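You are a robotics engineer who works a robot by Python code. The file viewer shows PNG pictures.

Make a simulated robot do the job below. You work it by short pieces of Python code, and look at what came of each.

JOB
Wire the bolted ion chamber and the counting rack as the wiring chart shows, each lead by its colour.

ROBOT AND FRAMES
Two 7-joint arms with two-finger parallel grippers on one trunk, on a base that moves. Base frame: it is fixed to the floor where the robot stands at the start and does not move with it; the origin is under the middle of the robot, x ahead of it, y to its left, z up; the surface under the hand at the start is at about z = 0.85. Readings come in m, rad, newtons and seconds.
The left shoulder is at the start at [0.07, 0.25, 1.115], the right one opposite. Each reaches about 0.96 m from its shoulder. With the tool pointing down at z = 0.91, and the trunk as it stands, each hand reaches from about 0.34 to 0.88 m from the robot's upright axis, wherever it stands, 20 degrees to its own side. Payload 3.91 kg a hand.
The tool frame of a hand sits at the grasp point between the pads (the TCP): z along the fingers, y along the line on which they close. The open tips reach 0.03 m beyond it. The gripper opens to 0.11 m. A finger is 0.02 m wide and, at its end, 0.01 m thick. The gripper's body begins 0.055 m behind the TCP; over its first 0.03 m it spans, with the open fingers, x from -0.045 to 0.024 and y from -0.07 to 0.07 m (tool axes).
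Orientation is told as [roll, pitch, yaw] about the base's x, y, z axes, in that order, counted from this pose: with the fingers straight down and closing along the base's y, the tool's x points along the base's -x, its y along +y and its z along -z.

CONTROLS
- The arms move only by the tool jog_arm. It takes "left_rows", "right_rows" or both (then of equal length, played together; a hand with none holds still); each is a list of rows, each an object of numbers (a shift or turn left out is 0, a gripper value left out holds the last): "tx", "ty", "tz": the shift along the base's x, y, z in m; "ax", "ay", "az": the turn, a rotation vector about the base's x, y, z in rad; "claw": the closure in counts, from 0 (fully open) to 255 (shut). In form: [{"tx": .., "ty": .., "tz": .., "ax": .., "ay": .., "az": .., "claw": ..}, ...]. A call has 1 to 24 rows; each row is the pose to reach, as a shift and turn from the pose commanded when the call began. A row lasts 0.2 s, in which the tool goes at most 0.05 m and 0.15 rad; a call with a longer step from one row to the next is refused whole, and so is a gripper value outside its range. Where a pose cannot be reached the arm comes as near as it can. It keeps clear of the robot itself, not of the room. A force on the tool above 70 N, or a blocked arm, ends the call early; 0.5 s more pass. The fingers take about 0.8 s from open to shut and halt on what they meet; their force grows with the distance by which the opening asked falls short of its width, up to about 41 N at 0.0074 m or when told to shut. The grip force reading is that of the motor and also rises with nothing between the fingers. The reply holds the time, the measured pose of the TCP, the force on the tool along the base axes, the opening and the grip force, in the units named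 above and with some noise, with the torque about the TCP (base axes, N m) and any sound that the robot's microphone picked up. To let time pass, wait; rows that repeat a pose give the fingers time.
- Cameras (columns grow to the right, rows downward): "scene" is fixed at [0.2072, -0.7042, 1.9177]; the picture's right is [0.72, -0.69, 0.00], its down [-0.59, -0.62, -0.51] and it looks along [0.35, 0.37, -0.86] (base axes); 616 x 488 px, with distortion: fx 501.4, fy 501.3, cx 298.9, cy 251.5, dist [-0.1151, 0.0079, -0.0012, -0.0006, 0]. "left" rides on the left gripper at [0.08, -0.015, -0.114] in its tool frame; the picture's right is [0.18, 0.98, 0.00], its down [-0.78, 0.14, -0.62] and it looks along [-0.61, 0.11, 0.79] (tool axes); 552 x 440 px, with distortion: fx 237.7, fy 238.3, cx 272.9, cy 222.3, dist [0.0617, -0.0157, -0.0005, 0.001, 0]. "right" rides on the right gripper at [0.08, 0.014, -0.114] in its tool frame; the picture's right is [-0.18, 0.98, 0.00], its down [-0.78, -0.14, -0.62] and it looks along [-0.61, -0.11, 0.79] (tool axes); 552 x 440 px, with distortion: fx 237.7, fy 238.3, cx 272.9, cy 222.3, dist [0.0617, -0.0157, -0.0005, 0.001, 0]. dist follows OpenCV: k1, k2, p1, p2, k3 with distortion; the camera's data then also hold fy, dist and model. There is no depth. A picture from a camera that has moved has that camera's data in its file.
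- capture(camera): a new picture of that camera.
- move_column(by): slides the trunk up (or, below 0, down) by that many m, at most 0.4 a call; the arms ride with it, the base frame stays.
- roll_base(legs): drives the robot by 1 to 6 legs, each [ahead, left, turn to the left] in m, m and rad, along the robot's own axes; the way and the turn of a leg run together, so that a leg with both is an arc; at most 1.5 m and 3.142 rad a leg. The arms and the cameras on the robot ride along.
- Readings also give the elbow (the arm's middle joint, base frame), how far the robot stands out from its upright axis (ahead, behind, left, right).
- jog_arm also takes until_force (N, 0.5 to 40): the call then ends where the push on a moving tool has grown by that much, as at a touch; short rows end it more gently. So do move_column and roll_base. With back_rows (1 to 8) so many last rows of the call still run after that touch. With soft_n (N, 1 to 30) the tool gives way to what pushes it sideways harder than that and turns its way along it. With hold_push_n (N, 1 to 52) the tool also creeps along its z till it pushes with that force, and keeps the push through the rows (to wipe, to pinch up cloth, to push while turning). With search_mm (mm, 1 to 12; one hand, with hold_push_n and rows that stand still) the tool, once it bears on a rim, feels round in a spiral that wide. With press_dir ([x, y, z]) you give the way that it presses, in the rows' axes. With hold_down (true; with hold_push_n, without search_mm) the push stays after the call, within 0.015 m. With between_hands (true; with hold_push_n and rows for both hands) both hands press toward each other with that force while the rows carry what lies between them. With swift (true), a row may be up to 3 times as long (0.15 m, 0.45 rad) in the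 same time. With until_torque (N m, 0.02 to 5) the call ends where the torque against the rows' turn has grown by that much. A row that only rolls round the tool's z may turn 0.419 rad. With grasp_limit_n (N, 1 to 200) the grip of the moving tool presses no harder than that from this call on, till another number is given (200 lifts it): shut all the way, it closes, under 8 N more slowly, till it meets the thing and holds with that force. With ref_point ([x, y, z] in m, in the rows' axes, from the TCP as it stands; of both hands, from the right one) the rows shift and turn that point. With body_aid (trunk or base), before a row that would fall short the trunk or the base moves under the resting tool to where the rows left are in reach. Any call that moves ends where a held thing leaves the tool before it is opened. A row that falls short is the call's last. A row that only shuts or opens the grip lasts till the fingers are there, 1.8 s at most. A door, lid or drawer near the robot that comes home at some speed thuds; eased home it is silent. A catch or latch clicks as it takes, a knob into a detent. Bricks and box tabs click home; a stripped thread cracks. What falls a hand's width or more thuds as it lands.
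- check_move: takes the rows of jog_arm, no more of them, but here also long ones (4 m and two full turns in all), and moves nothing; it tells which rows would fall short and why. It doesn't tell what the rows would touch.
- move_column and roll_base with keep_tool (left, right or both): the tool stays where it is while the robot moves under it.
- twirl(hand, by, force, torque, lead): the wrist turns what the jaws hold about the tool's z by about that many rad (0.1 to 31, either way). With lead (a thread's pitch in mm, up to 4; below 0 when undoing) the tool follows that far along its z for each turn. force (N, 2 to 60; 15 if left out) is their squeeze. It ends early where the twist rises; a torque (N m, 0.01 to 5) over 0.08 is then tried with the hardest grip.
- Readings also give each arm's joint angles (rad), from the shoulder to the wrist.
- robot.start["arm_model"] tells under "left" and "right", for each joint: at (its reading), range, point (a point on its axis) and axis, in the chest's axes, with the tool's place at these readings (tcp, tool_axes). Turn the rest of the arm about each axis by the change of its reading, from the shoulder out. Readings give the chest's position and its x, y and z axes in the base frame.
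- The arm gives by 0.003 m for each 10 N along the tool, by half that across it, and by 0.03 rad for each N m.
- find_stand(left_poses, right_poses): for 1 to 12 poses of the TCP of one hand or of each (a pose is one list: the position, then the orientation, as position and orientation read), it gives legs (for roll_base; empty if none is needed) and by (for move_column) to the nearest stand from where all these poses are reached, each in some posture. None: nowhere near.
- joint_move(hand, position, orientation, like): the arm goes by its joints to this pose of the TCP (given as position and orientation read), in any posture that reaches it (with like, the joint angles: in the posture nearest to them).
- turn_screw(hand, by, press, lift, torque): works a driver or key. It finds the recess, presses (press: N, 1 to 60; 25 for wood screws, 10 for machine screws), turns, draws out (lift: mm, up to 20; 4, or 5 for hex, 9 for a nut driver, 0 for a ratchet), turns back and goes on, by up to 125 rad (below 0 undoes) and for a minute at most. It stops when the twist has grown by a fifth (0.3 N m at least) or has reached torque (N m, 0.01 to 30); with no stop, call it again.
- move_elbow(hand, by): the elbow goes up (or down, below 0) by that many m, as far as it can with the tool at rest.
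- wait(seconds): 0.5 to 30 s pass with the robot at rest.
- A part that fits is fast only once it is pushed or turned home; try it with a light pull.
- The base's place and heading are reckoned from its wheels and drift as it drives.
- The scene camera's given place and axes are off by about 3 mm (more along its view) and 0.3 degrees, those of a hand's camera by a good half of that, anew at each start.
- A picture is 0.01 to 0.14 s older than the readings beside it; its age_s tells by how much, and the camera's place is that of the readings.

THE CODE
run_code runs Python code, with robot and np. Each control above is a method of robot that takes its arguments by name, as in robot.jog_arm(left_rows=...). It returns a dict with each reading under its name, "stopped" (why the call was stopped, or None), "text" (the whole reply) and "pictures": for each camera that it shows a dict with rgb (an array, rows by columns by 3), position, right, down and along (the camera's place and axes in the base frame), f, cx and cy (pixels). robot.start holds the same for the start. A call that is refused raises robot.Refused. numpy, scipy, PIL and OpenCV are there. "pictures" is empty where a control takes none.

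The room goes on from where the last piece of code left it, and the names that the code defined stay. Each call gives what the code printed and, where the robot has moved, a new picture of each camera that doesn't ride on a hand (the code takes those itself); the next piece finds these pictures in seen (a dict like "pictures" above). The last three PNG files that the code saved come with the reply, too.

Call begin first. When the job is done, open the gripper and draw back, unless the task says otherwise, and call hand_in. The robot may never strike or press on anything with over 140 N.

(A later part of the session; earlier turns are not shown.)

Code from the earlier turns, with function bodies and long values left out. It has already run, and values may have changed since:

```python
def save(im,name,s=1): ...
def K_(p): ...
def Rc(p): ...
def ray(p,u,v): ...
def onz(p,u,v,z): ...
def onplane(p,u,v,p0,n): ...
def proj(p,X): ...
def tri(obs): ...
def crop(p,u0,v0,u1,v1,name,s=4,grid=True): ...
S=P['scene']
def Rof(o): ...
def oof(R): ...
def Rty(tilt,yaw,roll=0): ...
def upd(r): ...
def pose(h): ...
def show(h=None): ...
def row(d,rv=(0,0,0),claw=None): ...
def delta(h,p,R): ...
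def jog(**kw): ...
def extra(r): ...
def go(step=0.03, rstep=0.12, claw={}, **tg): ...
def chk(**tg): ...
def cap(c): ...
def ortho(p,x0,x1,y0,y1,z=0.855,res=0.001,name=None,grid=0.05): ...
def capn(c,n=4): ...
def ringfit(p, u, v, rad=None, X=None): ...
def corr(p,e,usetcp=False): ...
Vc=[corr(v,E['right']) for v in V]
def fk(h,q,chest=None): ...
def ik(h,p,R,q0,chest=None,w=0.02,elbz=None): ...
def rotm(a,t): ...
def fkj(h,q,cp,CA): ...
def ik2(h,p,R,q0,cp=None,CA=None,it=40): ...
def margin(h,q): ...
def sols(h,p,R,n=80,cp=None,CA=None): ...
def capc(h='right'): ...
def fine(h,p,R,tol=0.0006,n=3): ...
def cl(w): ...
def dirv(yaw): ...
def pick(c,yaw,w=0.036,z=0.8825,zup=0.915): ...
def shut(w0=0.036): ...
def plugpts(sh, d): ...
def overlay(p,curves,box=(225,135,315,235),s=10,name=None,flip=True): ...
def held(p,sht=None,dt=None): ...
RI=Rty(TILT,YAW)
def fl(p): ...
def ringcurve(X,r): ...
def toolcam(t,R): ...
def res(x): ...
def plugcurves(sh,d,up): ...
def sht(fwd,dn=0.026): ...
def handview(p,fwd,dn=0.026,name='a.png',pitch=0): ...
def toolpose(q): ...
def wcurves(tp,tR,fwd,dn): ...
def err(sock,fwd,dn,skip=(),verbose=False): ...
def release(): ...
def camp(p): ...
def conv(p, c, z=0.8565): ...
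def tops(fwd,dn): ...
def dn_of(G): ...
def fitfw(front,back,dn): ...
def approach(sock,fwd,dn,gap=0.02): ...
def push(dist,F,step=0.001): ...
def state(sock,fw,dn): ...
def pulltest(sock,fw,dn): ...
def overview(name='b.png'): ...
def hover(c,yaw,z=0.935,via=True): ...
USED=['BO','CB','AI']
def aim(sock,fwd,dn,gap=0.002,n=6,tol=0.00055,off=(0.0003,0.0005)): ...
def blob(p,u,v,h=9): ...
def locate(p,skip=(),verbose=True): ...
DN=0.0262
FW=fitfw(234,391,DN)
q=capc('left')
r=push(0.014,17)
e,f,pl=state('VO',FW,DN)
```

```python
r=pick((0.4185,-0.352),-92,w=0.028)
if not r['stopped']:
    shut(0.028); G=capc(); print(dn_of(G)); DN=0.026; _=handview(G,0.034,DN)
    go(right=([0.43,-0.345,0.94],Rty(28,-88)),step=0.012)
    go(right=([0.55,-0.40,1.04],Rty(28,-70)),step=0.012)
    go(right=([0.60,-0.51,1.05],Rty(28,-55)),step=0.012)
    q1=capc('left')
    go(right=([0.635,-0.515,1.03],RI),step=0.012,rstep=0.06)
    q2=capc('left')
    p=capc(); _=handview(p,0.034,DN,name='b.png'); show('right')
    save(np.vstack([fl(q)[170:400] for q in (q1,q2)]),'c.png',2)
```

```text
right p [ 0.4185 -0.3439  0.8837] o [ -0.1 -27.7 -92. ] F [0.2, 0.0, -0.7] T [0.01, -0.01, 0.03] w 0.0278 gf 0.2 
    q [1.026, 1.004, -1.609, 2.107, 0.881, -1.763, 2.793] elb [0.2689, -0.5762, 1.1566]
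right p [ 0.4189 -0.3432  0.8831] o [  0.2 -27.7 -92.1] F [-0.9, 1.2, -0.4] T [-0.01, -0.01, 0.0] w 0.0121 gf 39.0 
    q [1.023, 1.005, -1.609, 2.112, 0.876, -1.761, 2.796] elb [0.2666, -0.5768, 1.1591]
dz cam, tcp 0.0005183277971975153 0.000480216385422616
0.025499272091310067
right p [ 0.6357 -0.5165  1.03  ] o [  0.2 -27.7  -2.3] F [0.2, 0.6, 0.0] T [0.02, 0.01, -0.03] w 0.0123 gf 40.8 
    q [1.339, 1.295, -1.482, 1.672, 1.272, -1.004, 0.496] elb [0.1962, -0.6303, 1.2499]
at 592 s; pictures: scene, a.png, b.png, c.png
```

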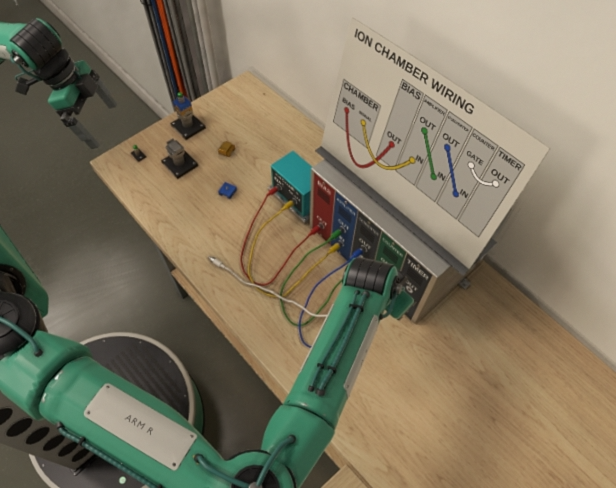

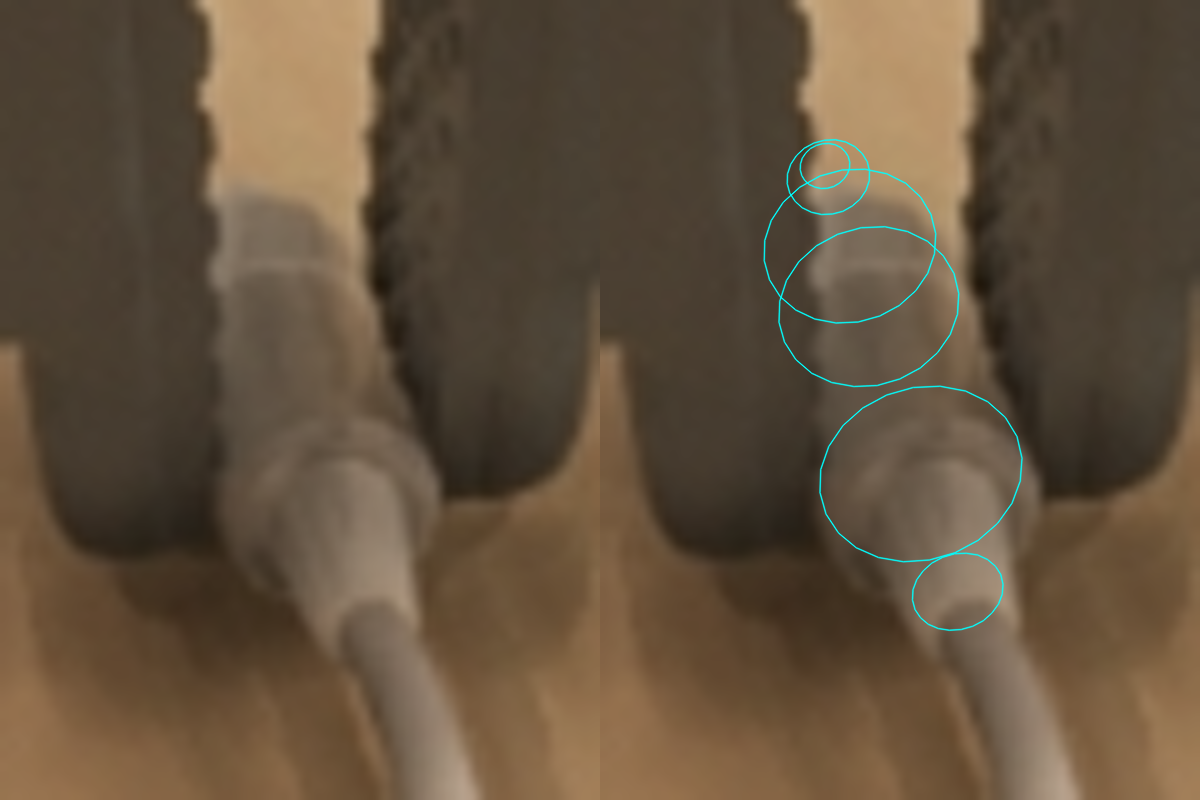

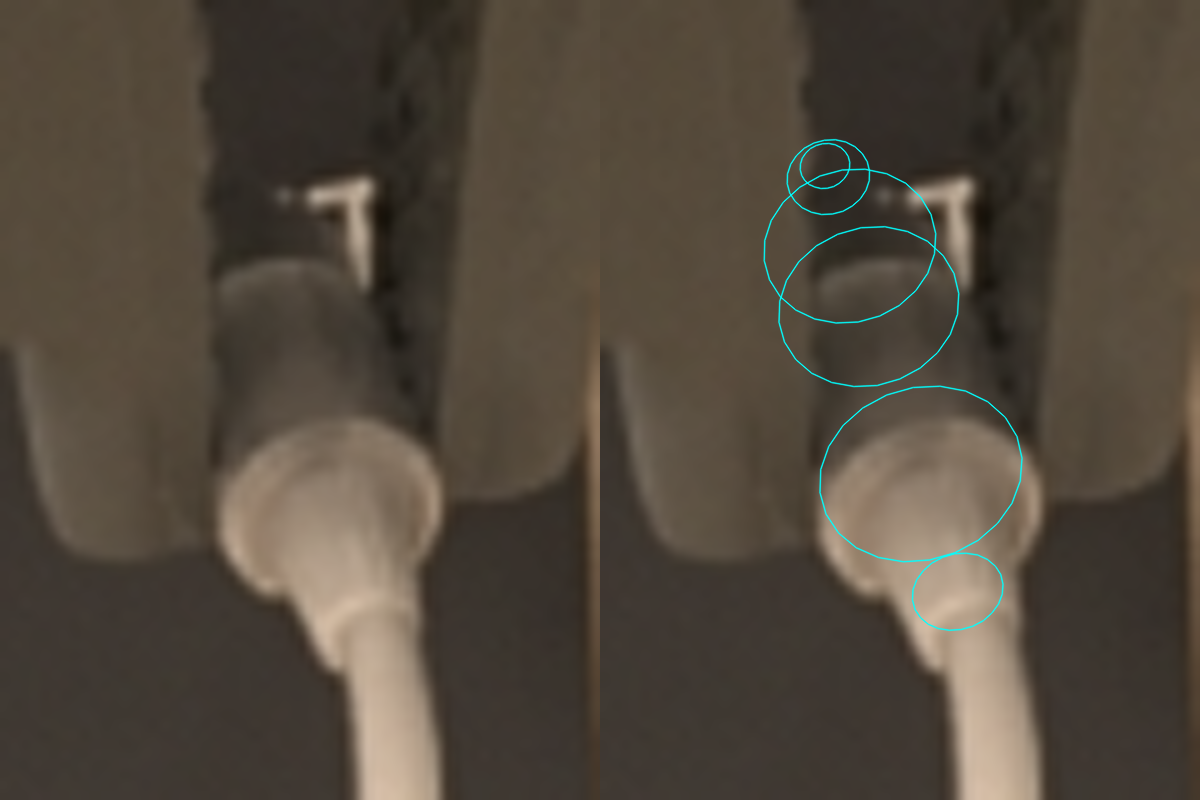

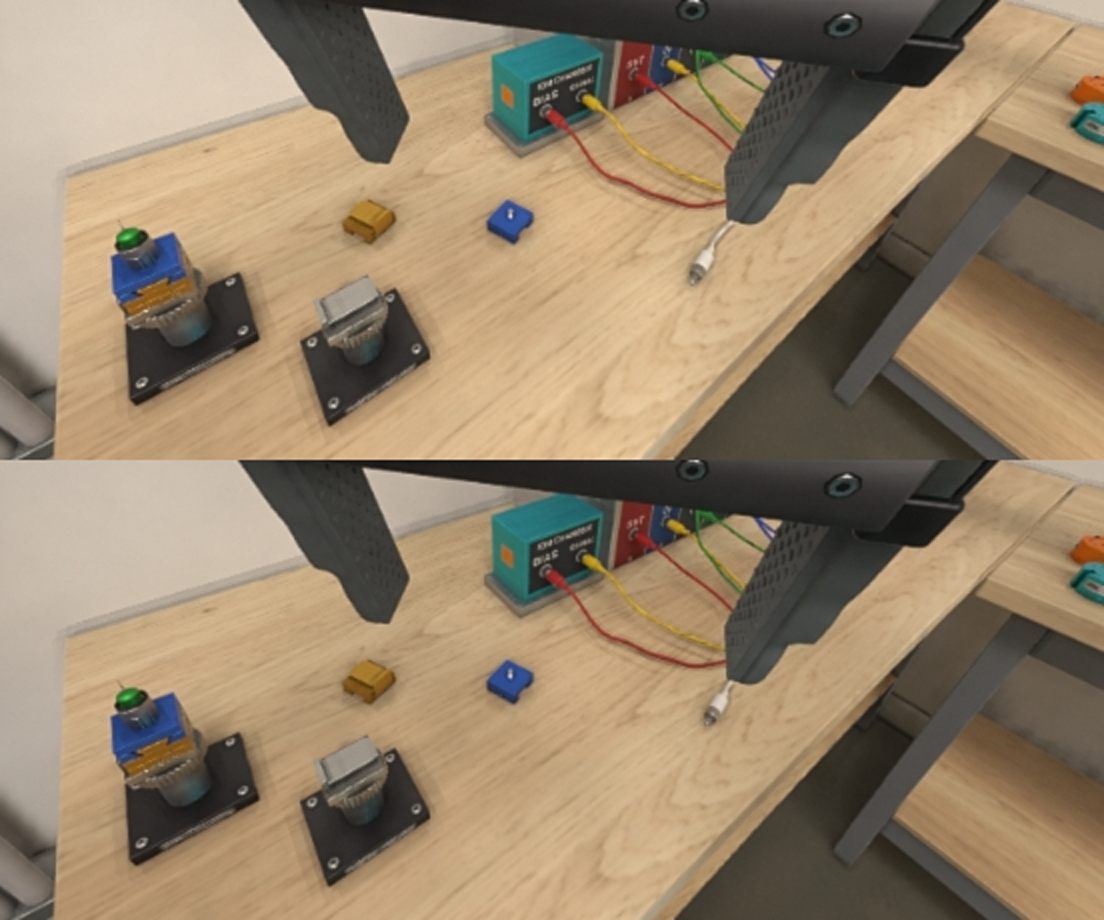

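```python
DN=0.0267; FW=fitfw(259,418,DN)
approach('TO',FW,DN,gap=0.015)
e,pl=aim('TO',FW,DN,gap=0.001,off=(0.0003,0.0001))
r=push(0.011,5); e,f,pl=state('TO',FW,DN)
a=handview(pl,FW,DN,name='a.png'); save(fl(pl),'b.png')
```

```text
fwd [0.0317] res [-2.5917  2.0215]
loc ['CG', 'sA', 'sV', 'sC', 'sT'] shift [ 0.0003 -0.0001 -0.0002] res [ 0.   0.1 -0.2 -0.1  0.  -0.1 -0.  -0.   0.1 -0. ]
  err mm (in, left, up) [-17.6   1.4   0. ] rot [ 0.16 -0.07  0.07]
  err mm (in, left, up) [ 0.2 -0.1 -0.1] rot [ 0.14 -0.15  0.02]
  push: moved [ 7.2 -0.  -1.2] F [2.  1.  0.7] T [0.06, -0.05, 0.05] w 0.0123 stop HEARD None
  depth [7.9 0.1 0.4] F [3.  2.2 0.1]
at 600 s; pictures: scene, a.png, b.png
```

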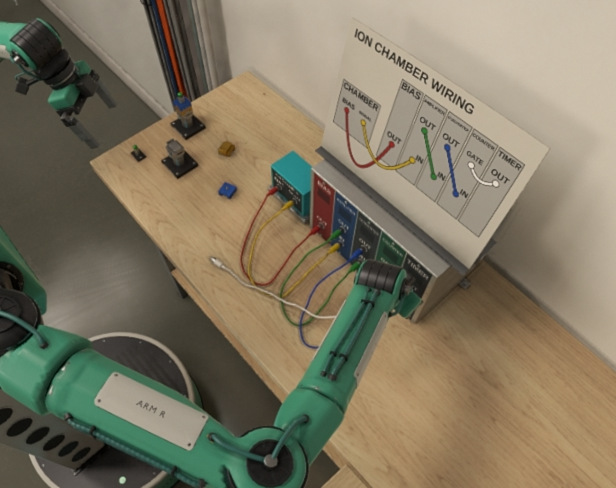

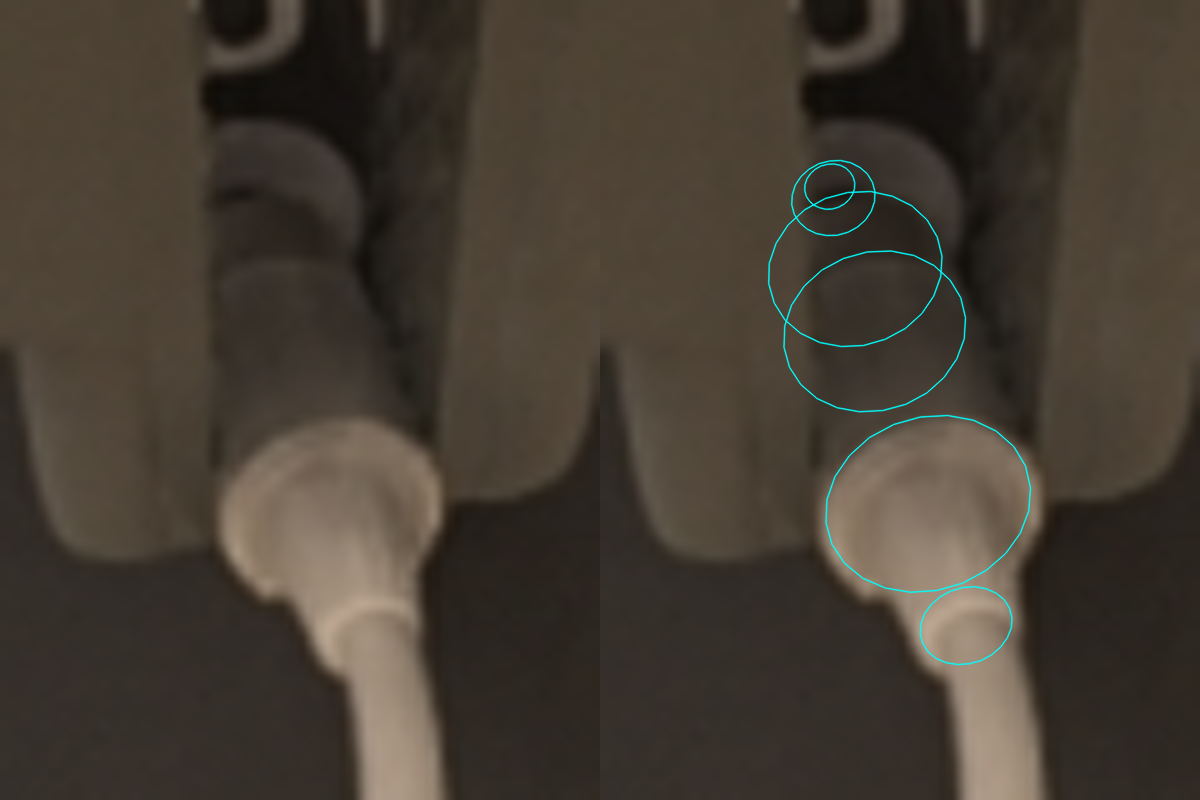

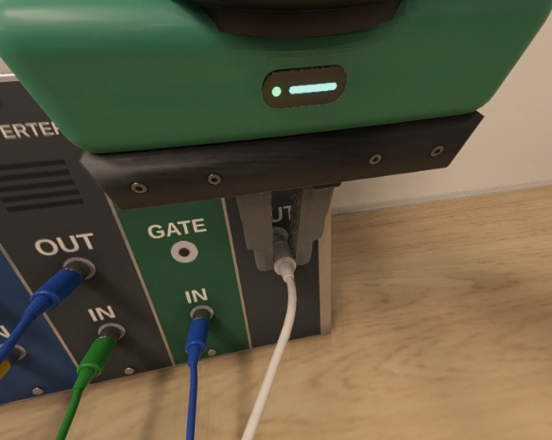

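```python
r=push(0.015,19); e,f,pl=state('TO',FW,DN)
a=handview(pl,FW,DN,name='c.png')
if r.get('heard')=='snap' and pulltest('TO',FW,DN):
    release(); USED.append('TO'); p1=capc()
    go(left=([0.42,0.33,1.25],Rty(15,-30)))
    go(right=([0.55,-0.35,1.11],Rty(28,25)))
    c=onz(cap('scene'),217,263,0.857); print(c)
    p=hover(c[:2],95)
```

```text
push: moved [8.2 0.8 2. ] F [-5.8  0.3  3.2] T [0.04, 0.07, -0.03] w 0.0123 stop HEARD snap
  depth [14.6  0.2  0.3] F [-4.3  0.3  2.3]
  depth [14.5  0.2  0.3] F [-5.7  0.9  1.1]
  depth [14.8  0.2  0.2] F [-2.2  0.4  1.6]
  depth [14.5  0.2  0.4] F [ 2.  -1.7 -0.8]
  depth [14.3  0.1  0.5] F [ 8.8 -0.5 -3.7]
holds
[ 0.4773 -0.1345  0.857 ]
right p [ 0.4766 -0.1421  0.9329] o [  0.2 -27.7  95.2] F [0.0, -0.2, -0.4] T [-0.02, -0.03, 0.02] w 0.0342 gf 0.1 
    q [1.141, 0.899, -1.553, 1.997, 1.478, -0.99, -0.642] elb [0.3109, -0.5505, 1.1743]
at 625 s; pictures: scene, c.png, b.png, a.png
```

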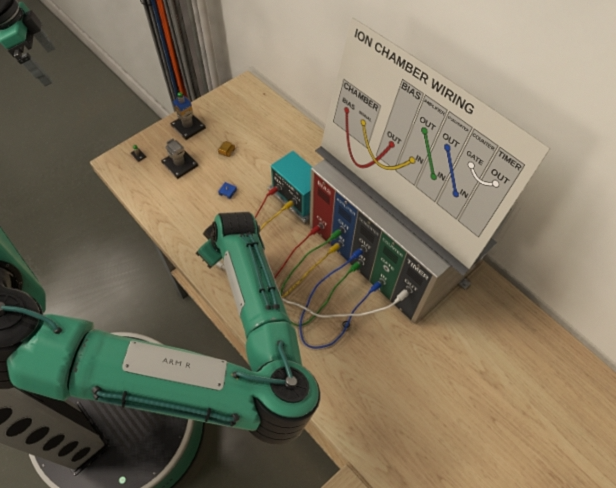

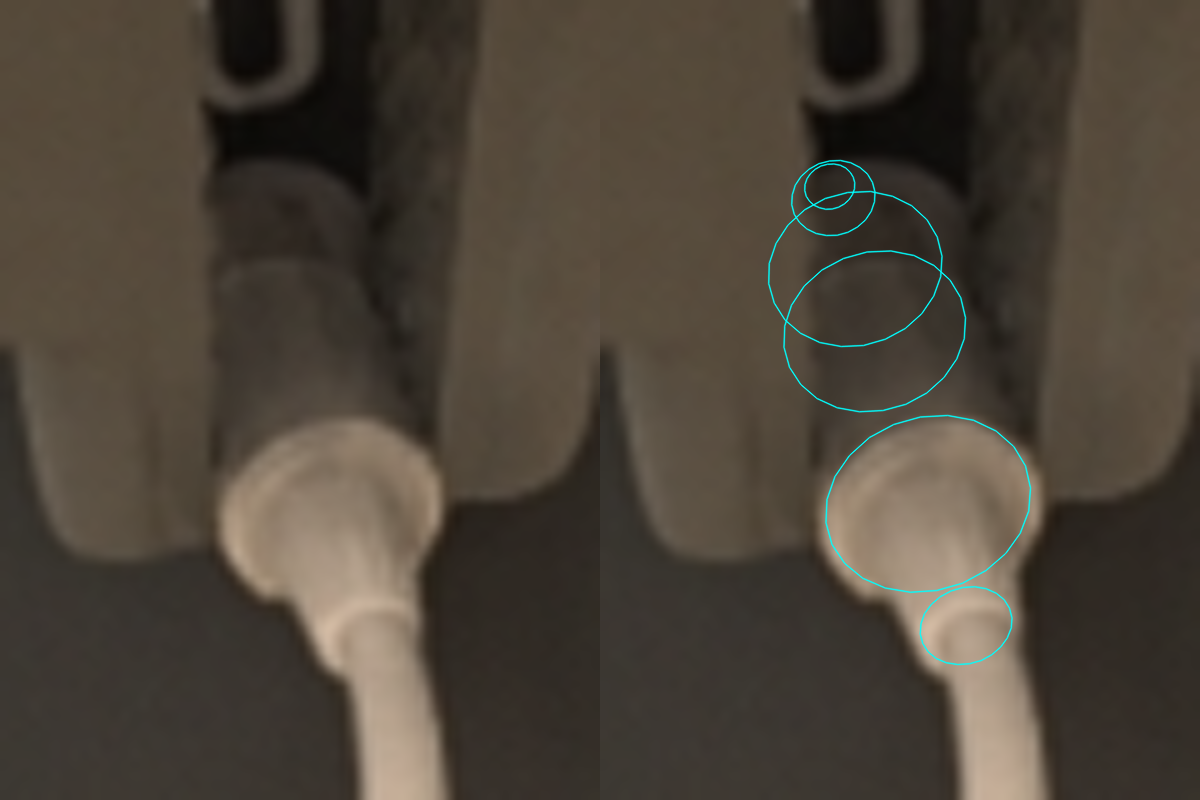

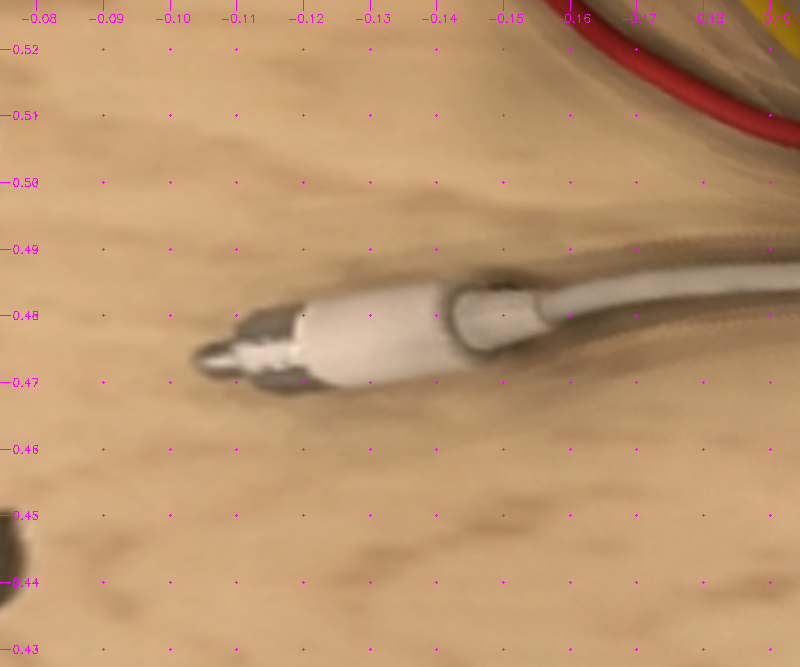

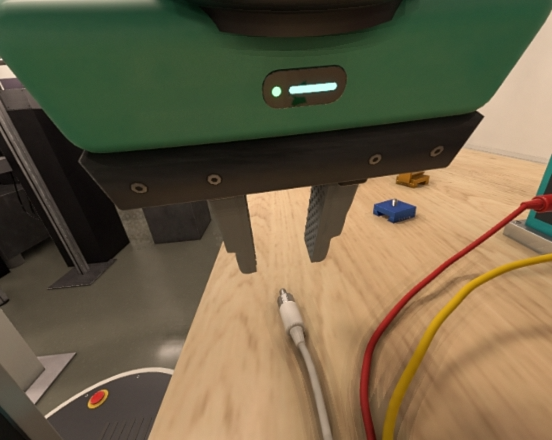

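```python
r=pick((0.4783,-0.140),99,w=0.030)
if not r['stopped']:
    shut(0.030); G=capc(); print(dn_of(G)); DN=0.026; _=handview(G,0.034,DN)
    go(right=([0.482,-0.16,0.96],Rty(28,97)),step=0.012)
    go(right=([0.53,-0.26,1.11],Rty(28,50)),step=0.015,rstep=0.07)
    go(right=([0.60,-0.41,1.13],Rty(28,5)),step=0.012,rstep=0.07)
    go(left=([0.42,0.0,1.15],Rty(20,-60)),claw={'left':0})
    q1=capc('left')
    go(right=([0.635,-0.45,1.03],RI),step=0.01,rstep=0.07)
    q2=capc('left')
    p=capc(); _=handview(p,0.034,DN,name='b.png'); show('right')
    save(np.vstack([fl(q)[180:340,170:450] for q in (q1,q2)]),'c.png',4)
```

```text
right p [ 0.4795 -0.1494  0.8831] o [  0.5 -28.   98.8] F [-0.8, 0.4, -0.4] T [-0.01, 0.02, 0.01] w 0.0305 gf 0.1 
    q [1.082, 0.871, -1.592, 1.892, 1.497, -0.939, -0.803] elb [0.3089, -0.5445, 1.1538]
right p [ 0.4813 -0.1479  0.883 ] o [  0.6 -27.9  98.9] F [0.6, 0.5, 0.0] T [0.01, 0.0, 0.0] w 0.0127 gf 38.1 
    q [1.082, 0.869, -1.59, 1.892, 1.499, -0.941, -0.803] elb [0.3098, -0.5402, 1.1573]
dz cam, tcp -0.00013202842133575032 0.00044124157226332894
0.02515460657546379
right p [ 0.6353 -0.4492  1.0291] o [  0.2 -28.   -2.3] F [0.2, -0.9, -0.8] T [-0.02, -0.02, -0.01] w 0.0127 gf 37.9 
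    q [1.22, 1.223, -1.367, 1.777, 1.126, -1.07, 0.679] elb [0.2167, -0.6188, 1.2446]
at 651 s; pictures: scene, a.png, b.png, c.png
```

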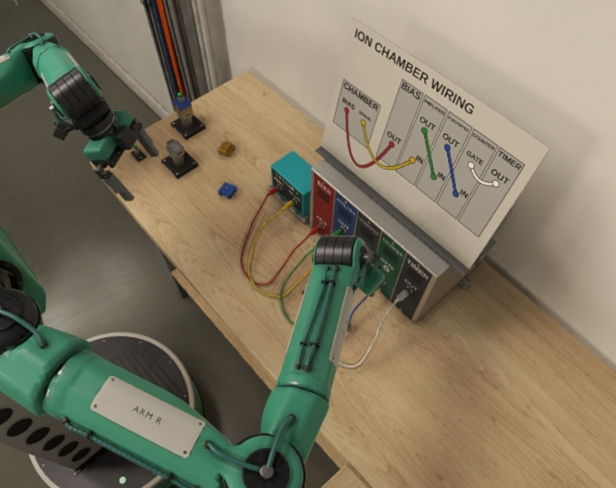

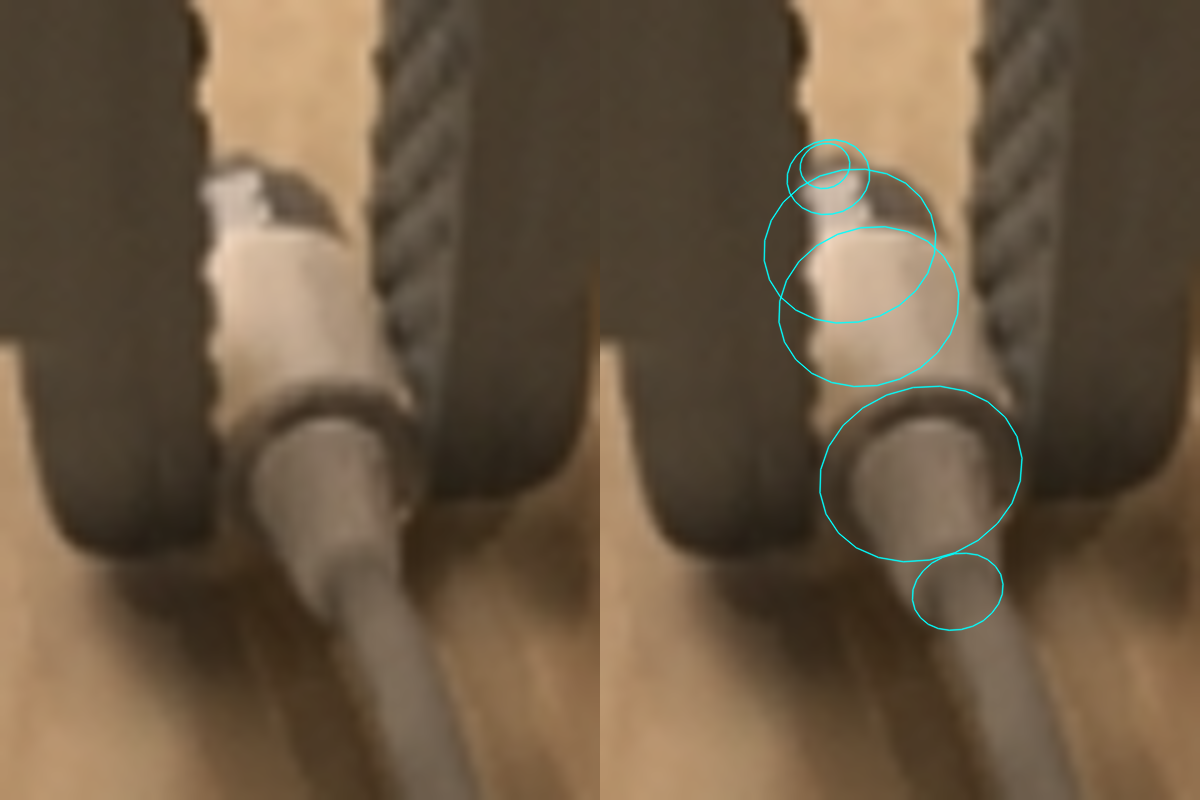

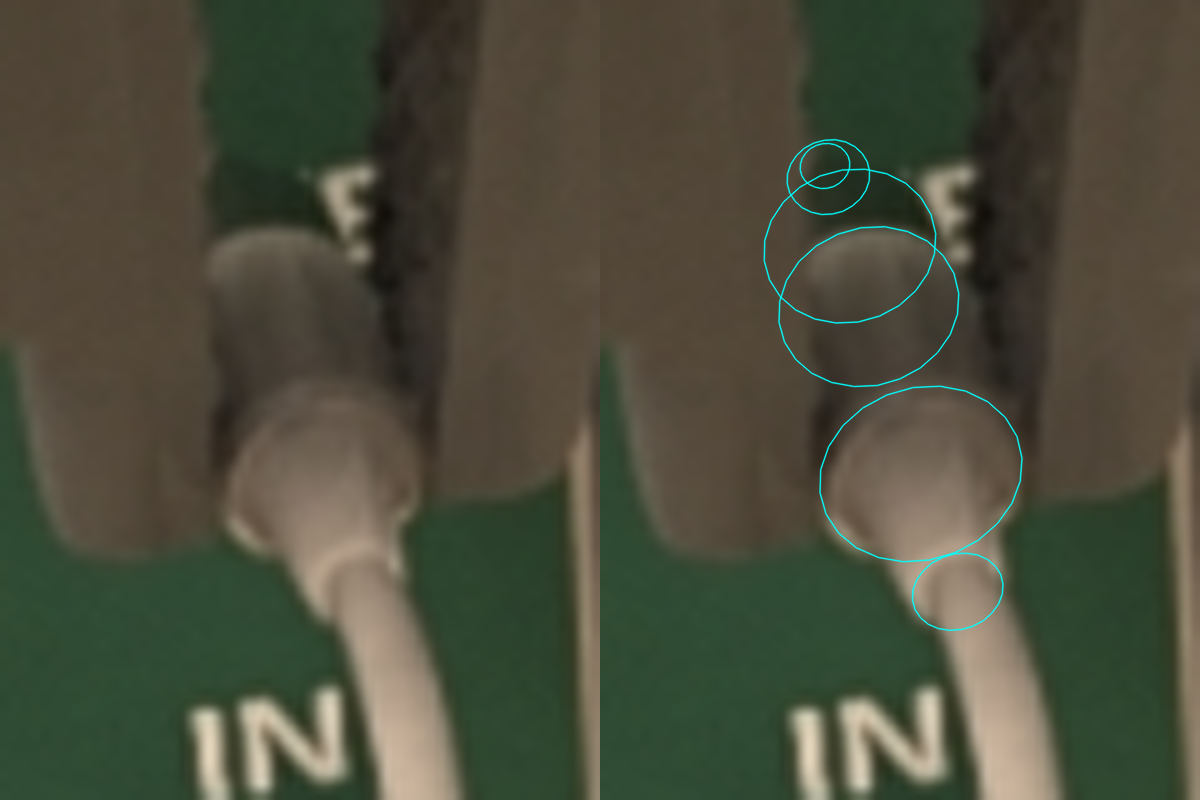

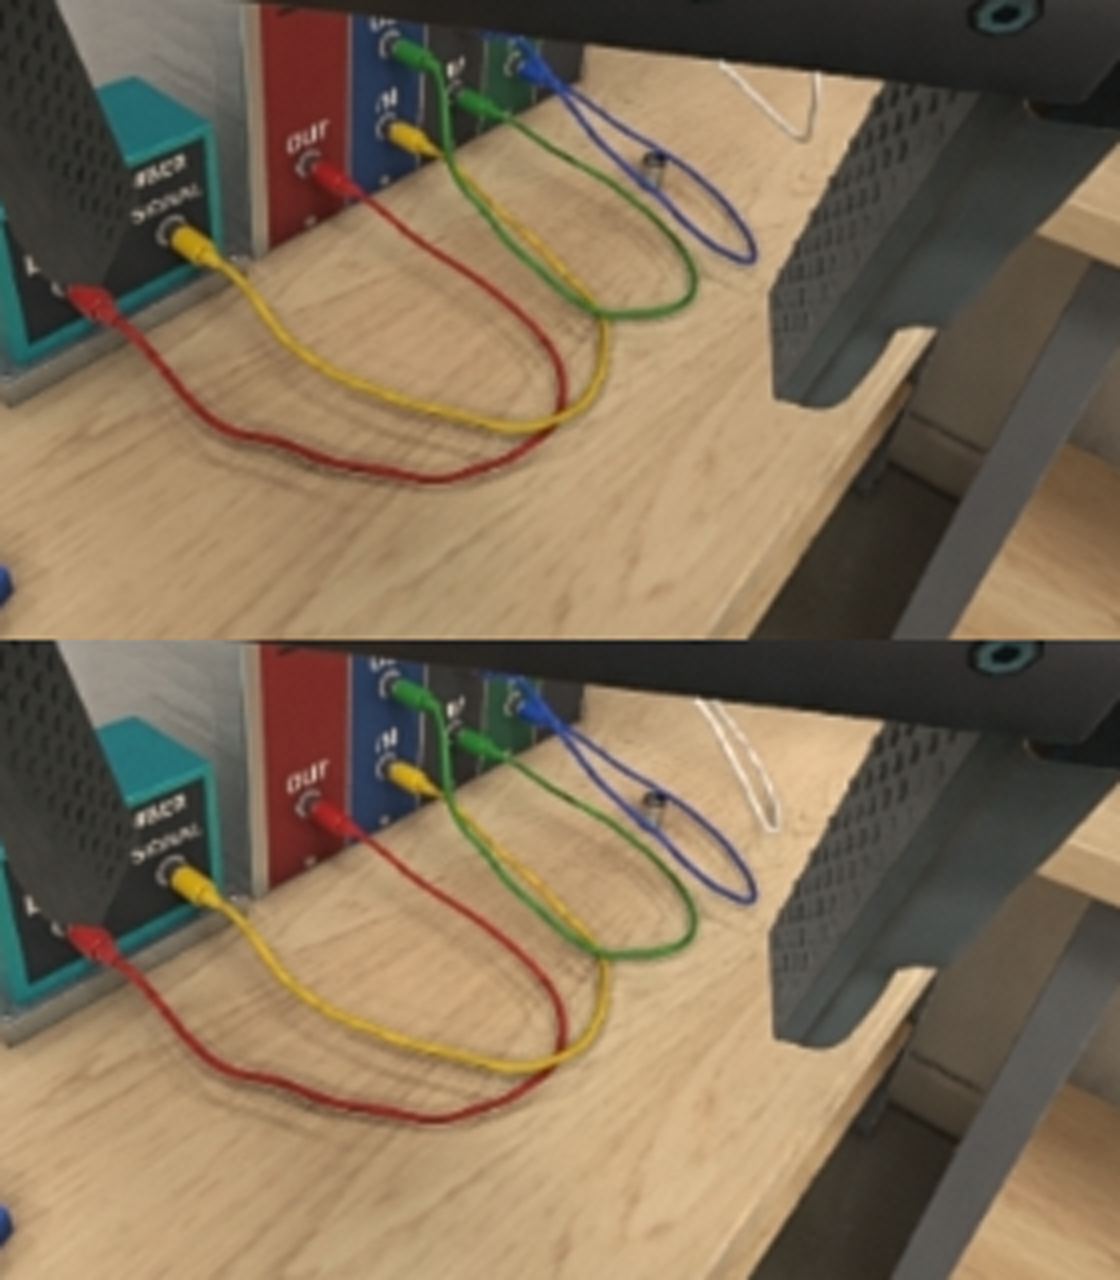

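```python
DN=0.0265; FW=fitfw(227,382,DN)
approach('CG',FW,DN,gap=0.015)
e,pl=aim('CG',FW,DN,gap=0.001,off=(0.0003,0.0001))
r=push(0.011,5); e,f,pl=state('CG',FW,DN)
a=handview(pl,FW,DN,name='a.png'); save(fl(pl),'b.png')
```

```text
fwd [0.0358] res [-0.4281  0.3359]
loc ['sB', 'sA', 'sV', 'sT'] shift [ 0.0003 -0.0003 -0.0019] res [-0.  -0.  -0.  -0.   0.  -0.1  0.   0.1]
  err mm (in, left, up) [-16.7   0.4  -0. ] rot [0.24 0.18 0.02]
  err mm (in, left, up) [-1.8  0.2  0.8] rot [ 0.21  0.21 -0.01]
  err mm (in, left, up) [-1.1  0.5  0.2] rot [0.19 0.3  0.02]
  push: moved [ 9.6 -1.5 -0.5] F [-0.4 -1.5  1.1] T [-0.03, -0.04, -0.05] w 0.0127 stop HEARD None
  depth [ 8.1  0.5 -0. ] F [ 0.9 -1.8  1.1]
at 659 s; pictures: scene, a.png, b.png
```

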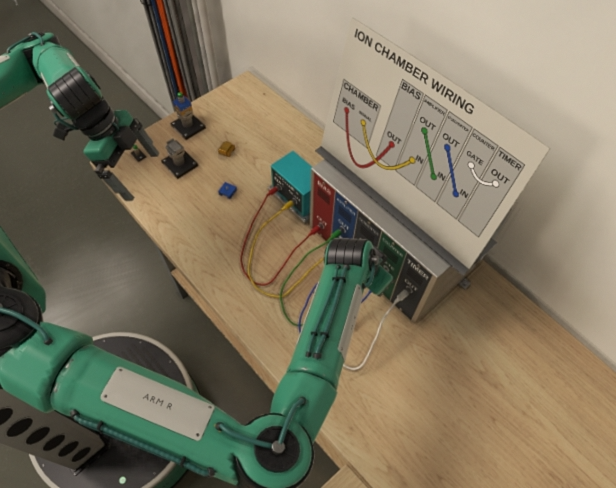

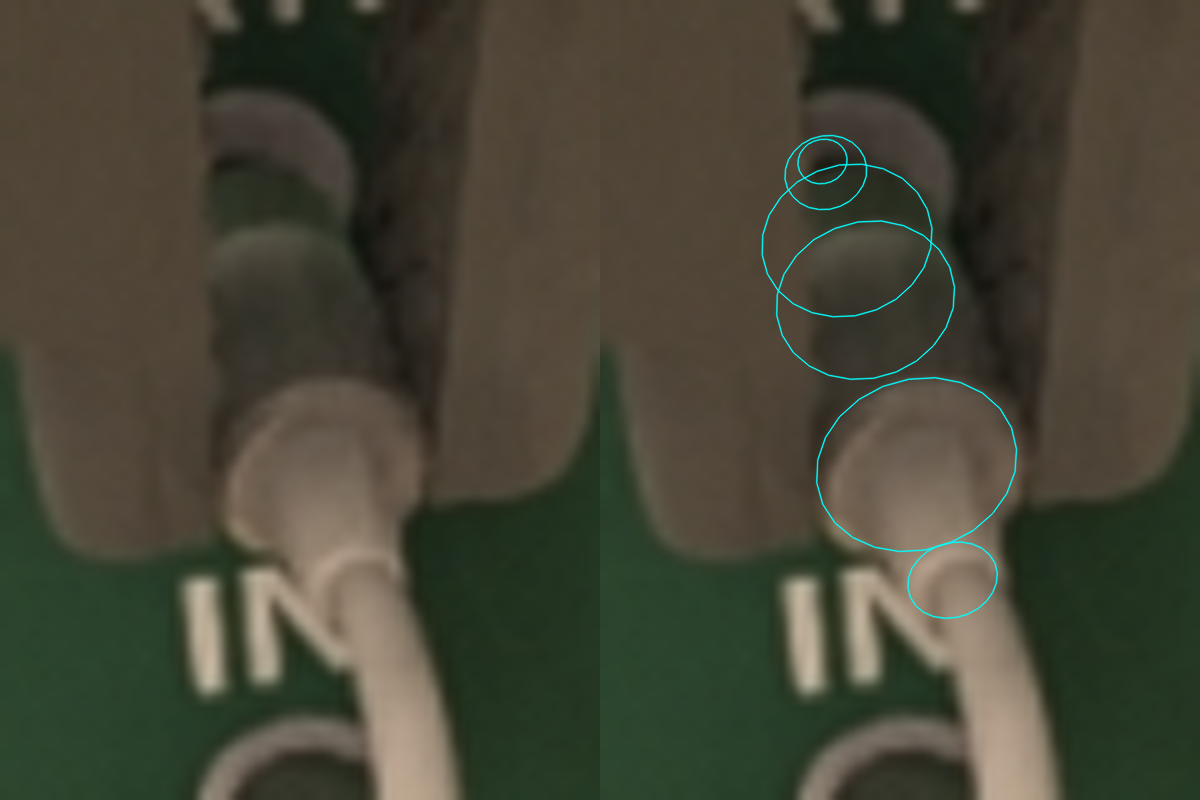

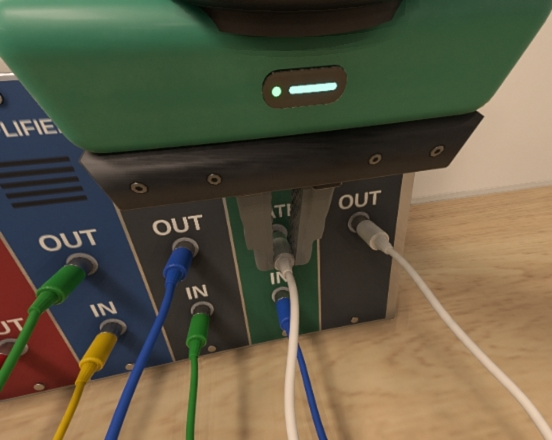

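```python
r=push(0.014,18); e,f,pl=state('CG',FW,DN)
if r.get('heard')=='snap' and pulltest('CG',FW,DN):
    release(); USED.append('CG')
    go(left=([0.42,0.33,1.25],Rty(15,-30)))
    go(right=([0.60,-0.42,1.07],Rty(28,5)),claw={'right':0}); a=capc()
    go(right=([0.60,-0.22,1.06],Rty(25,10))); b=capc()
    go(right=([0.54,-0.30,1.29],Rty(55,8))); c=capc(); show('right')
    save(fl(a)[140:440],'a.png',2.5); save(fl(b)[140:440],'b.png',2.5); save(fl(c),'c.png',2)
```

```text
push: moved [7.3 0.8 0.9] F [-4.3 -1.6  1.4] T [-0.06, 0.15, -0.06] w 0.0127 stop HEARD snap
  depth [14.8  0.5 -0.1] F [-6.2 -0.3  0.2]
  depth [14.9  0.5 -0.1] F [-5.6 -1.8  1.6]
  depth [14.9  0.4 -0. ] F [ 1.2 -1.1  1.3]
  depth [14.7  0.5  0.3] F [ 6.1 -0.7  0. ]
holds
right p [ 0.5406 -0.3002  1.2902] o [  0.2 -54.7   7.9] F [0.4, -0.7, -0.2] T [-0.04, 0.01, 0.01] w 0.1099 gf 0.1 
    q [1.475, 1.276, -1.098, 2.337, 1.052, -1.276, 0.955] elb [0.2063, -0.627, 1.2898]
at 681 s; pictures: scene, a.png, b.png, c.png
```

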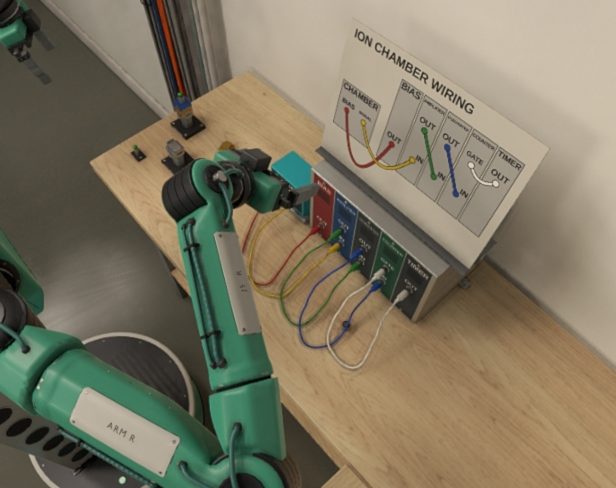

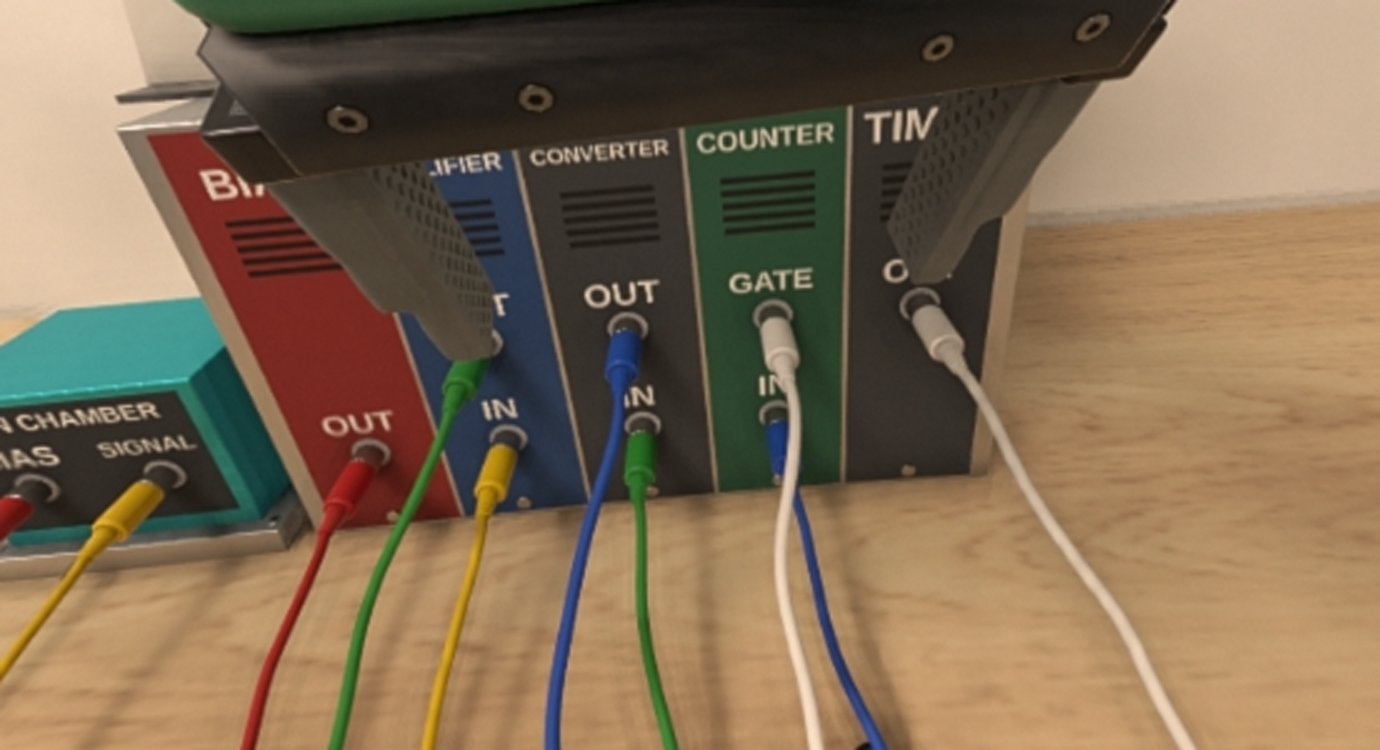

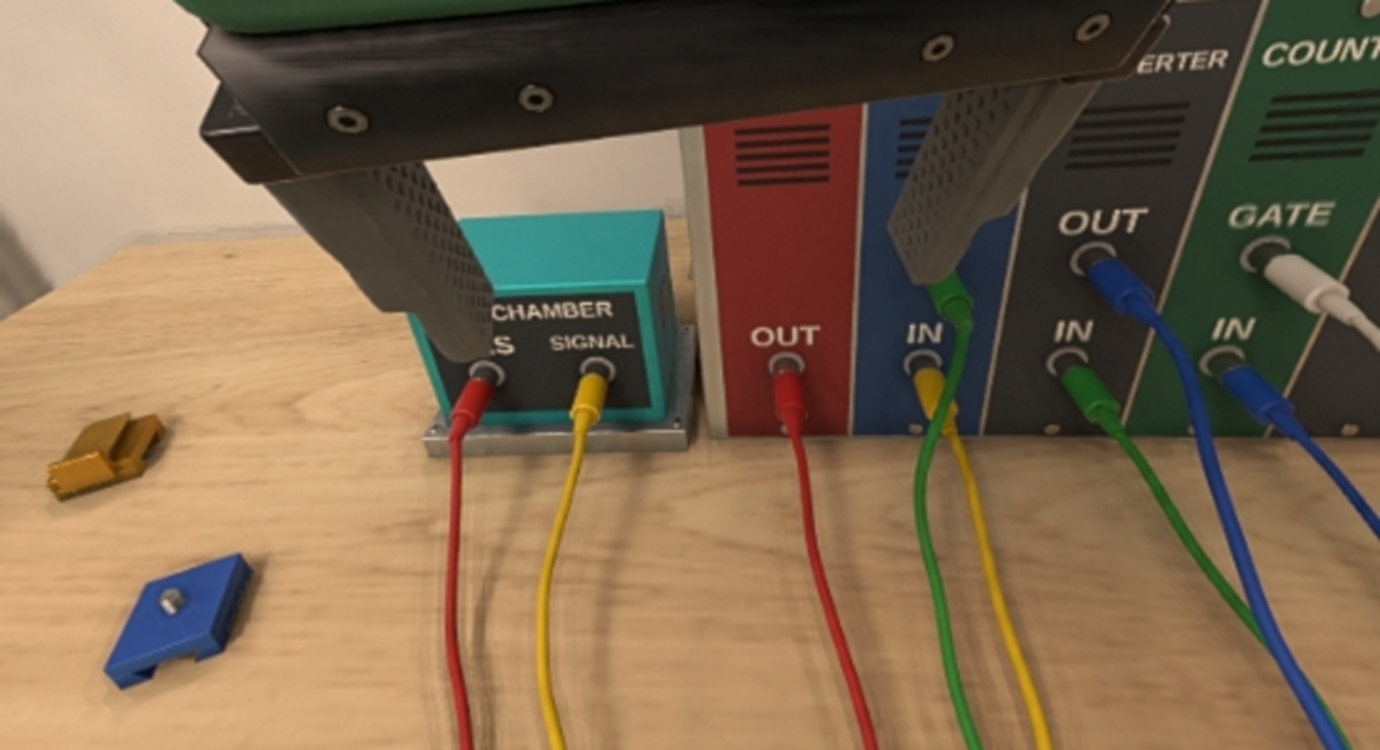

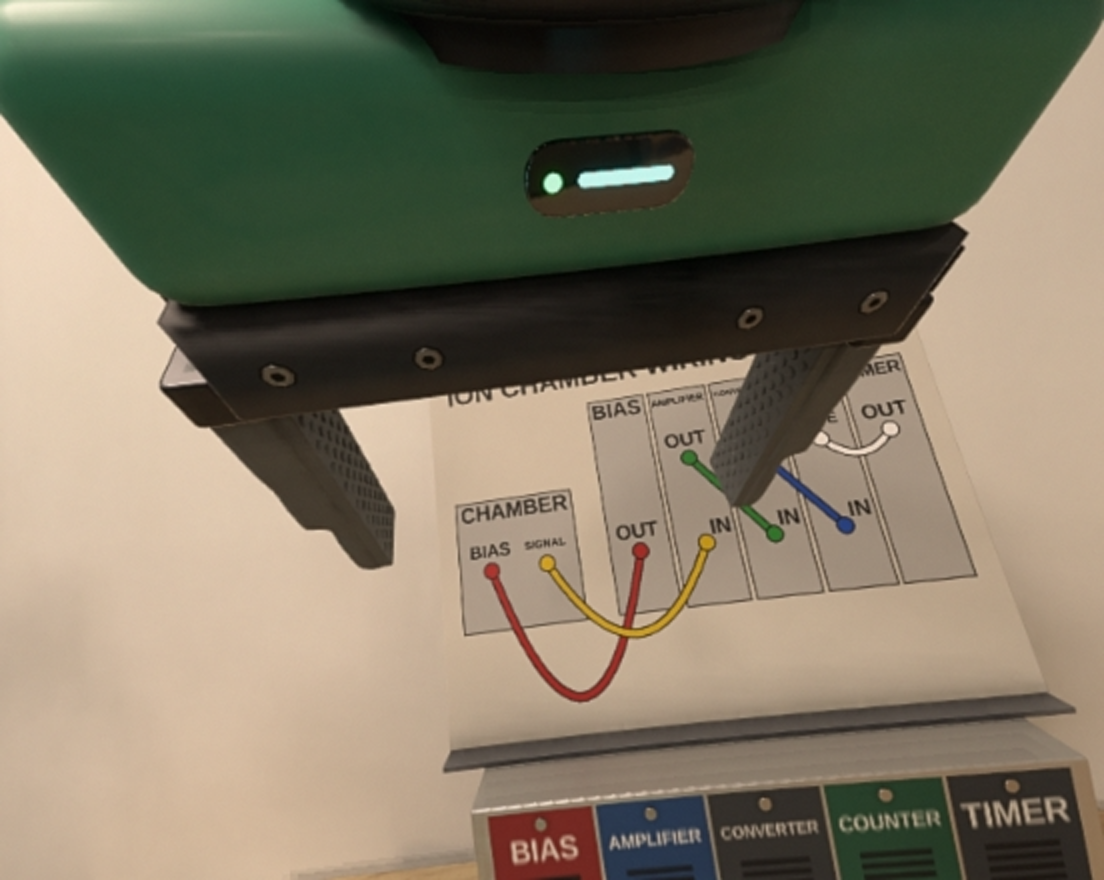

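```python
go(right=([0.54,-0.44,1.08],Rty(5,0))); a=camp(capc())
o1=ortho(camp(Vc[0]),0.55,0.63,-0.51,-0.41,z=0.868,res=0.0002,grid=0.01); o2=ortho(a,0.55,0.63,-0.51,-0.41,z=0.868,res=0.0002,grid=0.01)
save(np.hstack([o1[:400,:500],o2[:400,:500]]),'a.png'); save(fl(a),'b.png',2)
t=chk(right=([0.45,-0.30,1.22],Rty(12,0))); print(t)
if t.startswith('every'): go(right=([0.45,-0.30,1.22],Rty(12,0)),claw={'right':0})
upd(robot.wait(seconds=2)); show()
s=cap('scene'); save(np.hstack([S['rgb'][60:400,100:480],s['rgb'][60:400,100:480]]),'c.png',2)
```

```text
every row is in reach
left p [0.4219 0.3331 1.2498] o [ -0.1 -14.8 -30. ] F [-0.3, 0.2, 0.0] T [0.01, 0.01, -0.01] w 0.11 gf 0.0 
    q [1.288, 1.311, -0.782, 2.3, -1.393, 1.765, -2.677] elb [0.1868, 0.6306, 1.2754]
right p [ 0.4503 -0.3012  1.2191] o [  0.2 -12.1  -0.1] F [0.7, 0.0, -0.4] T [0.04, 0.0, -0.04] w 0.1099 gf 0.0 
    q [1.489, 1.176, -1.112, 2.283, 1.606, -1.78, 1.086] elb [0.2426, -0.6125, 1.29]
at 689 s; pictures: scene, a.png, b.png, c.png
```

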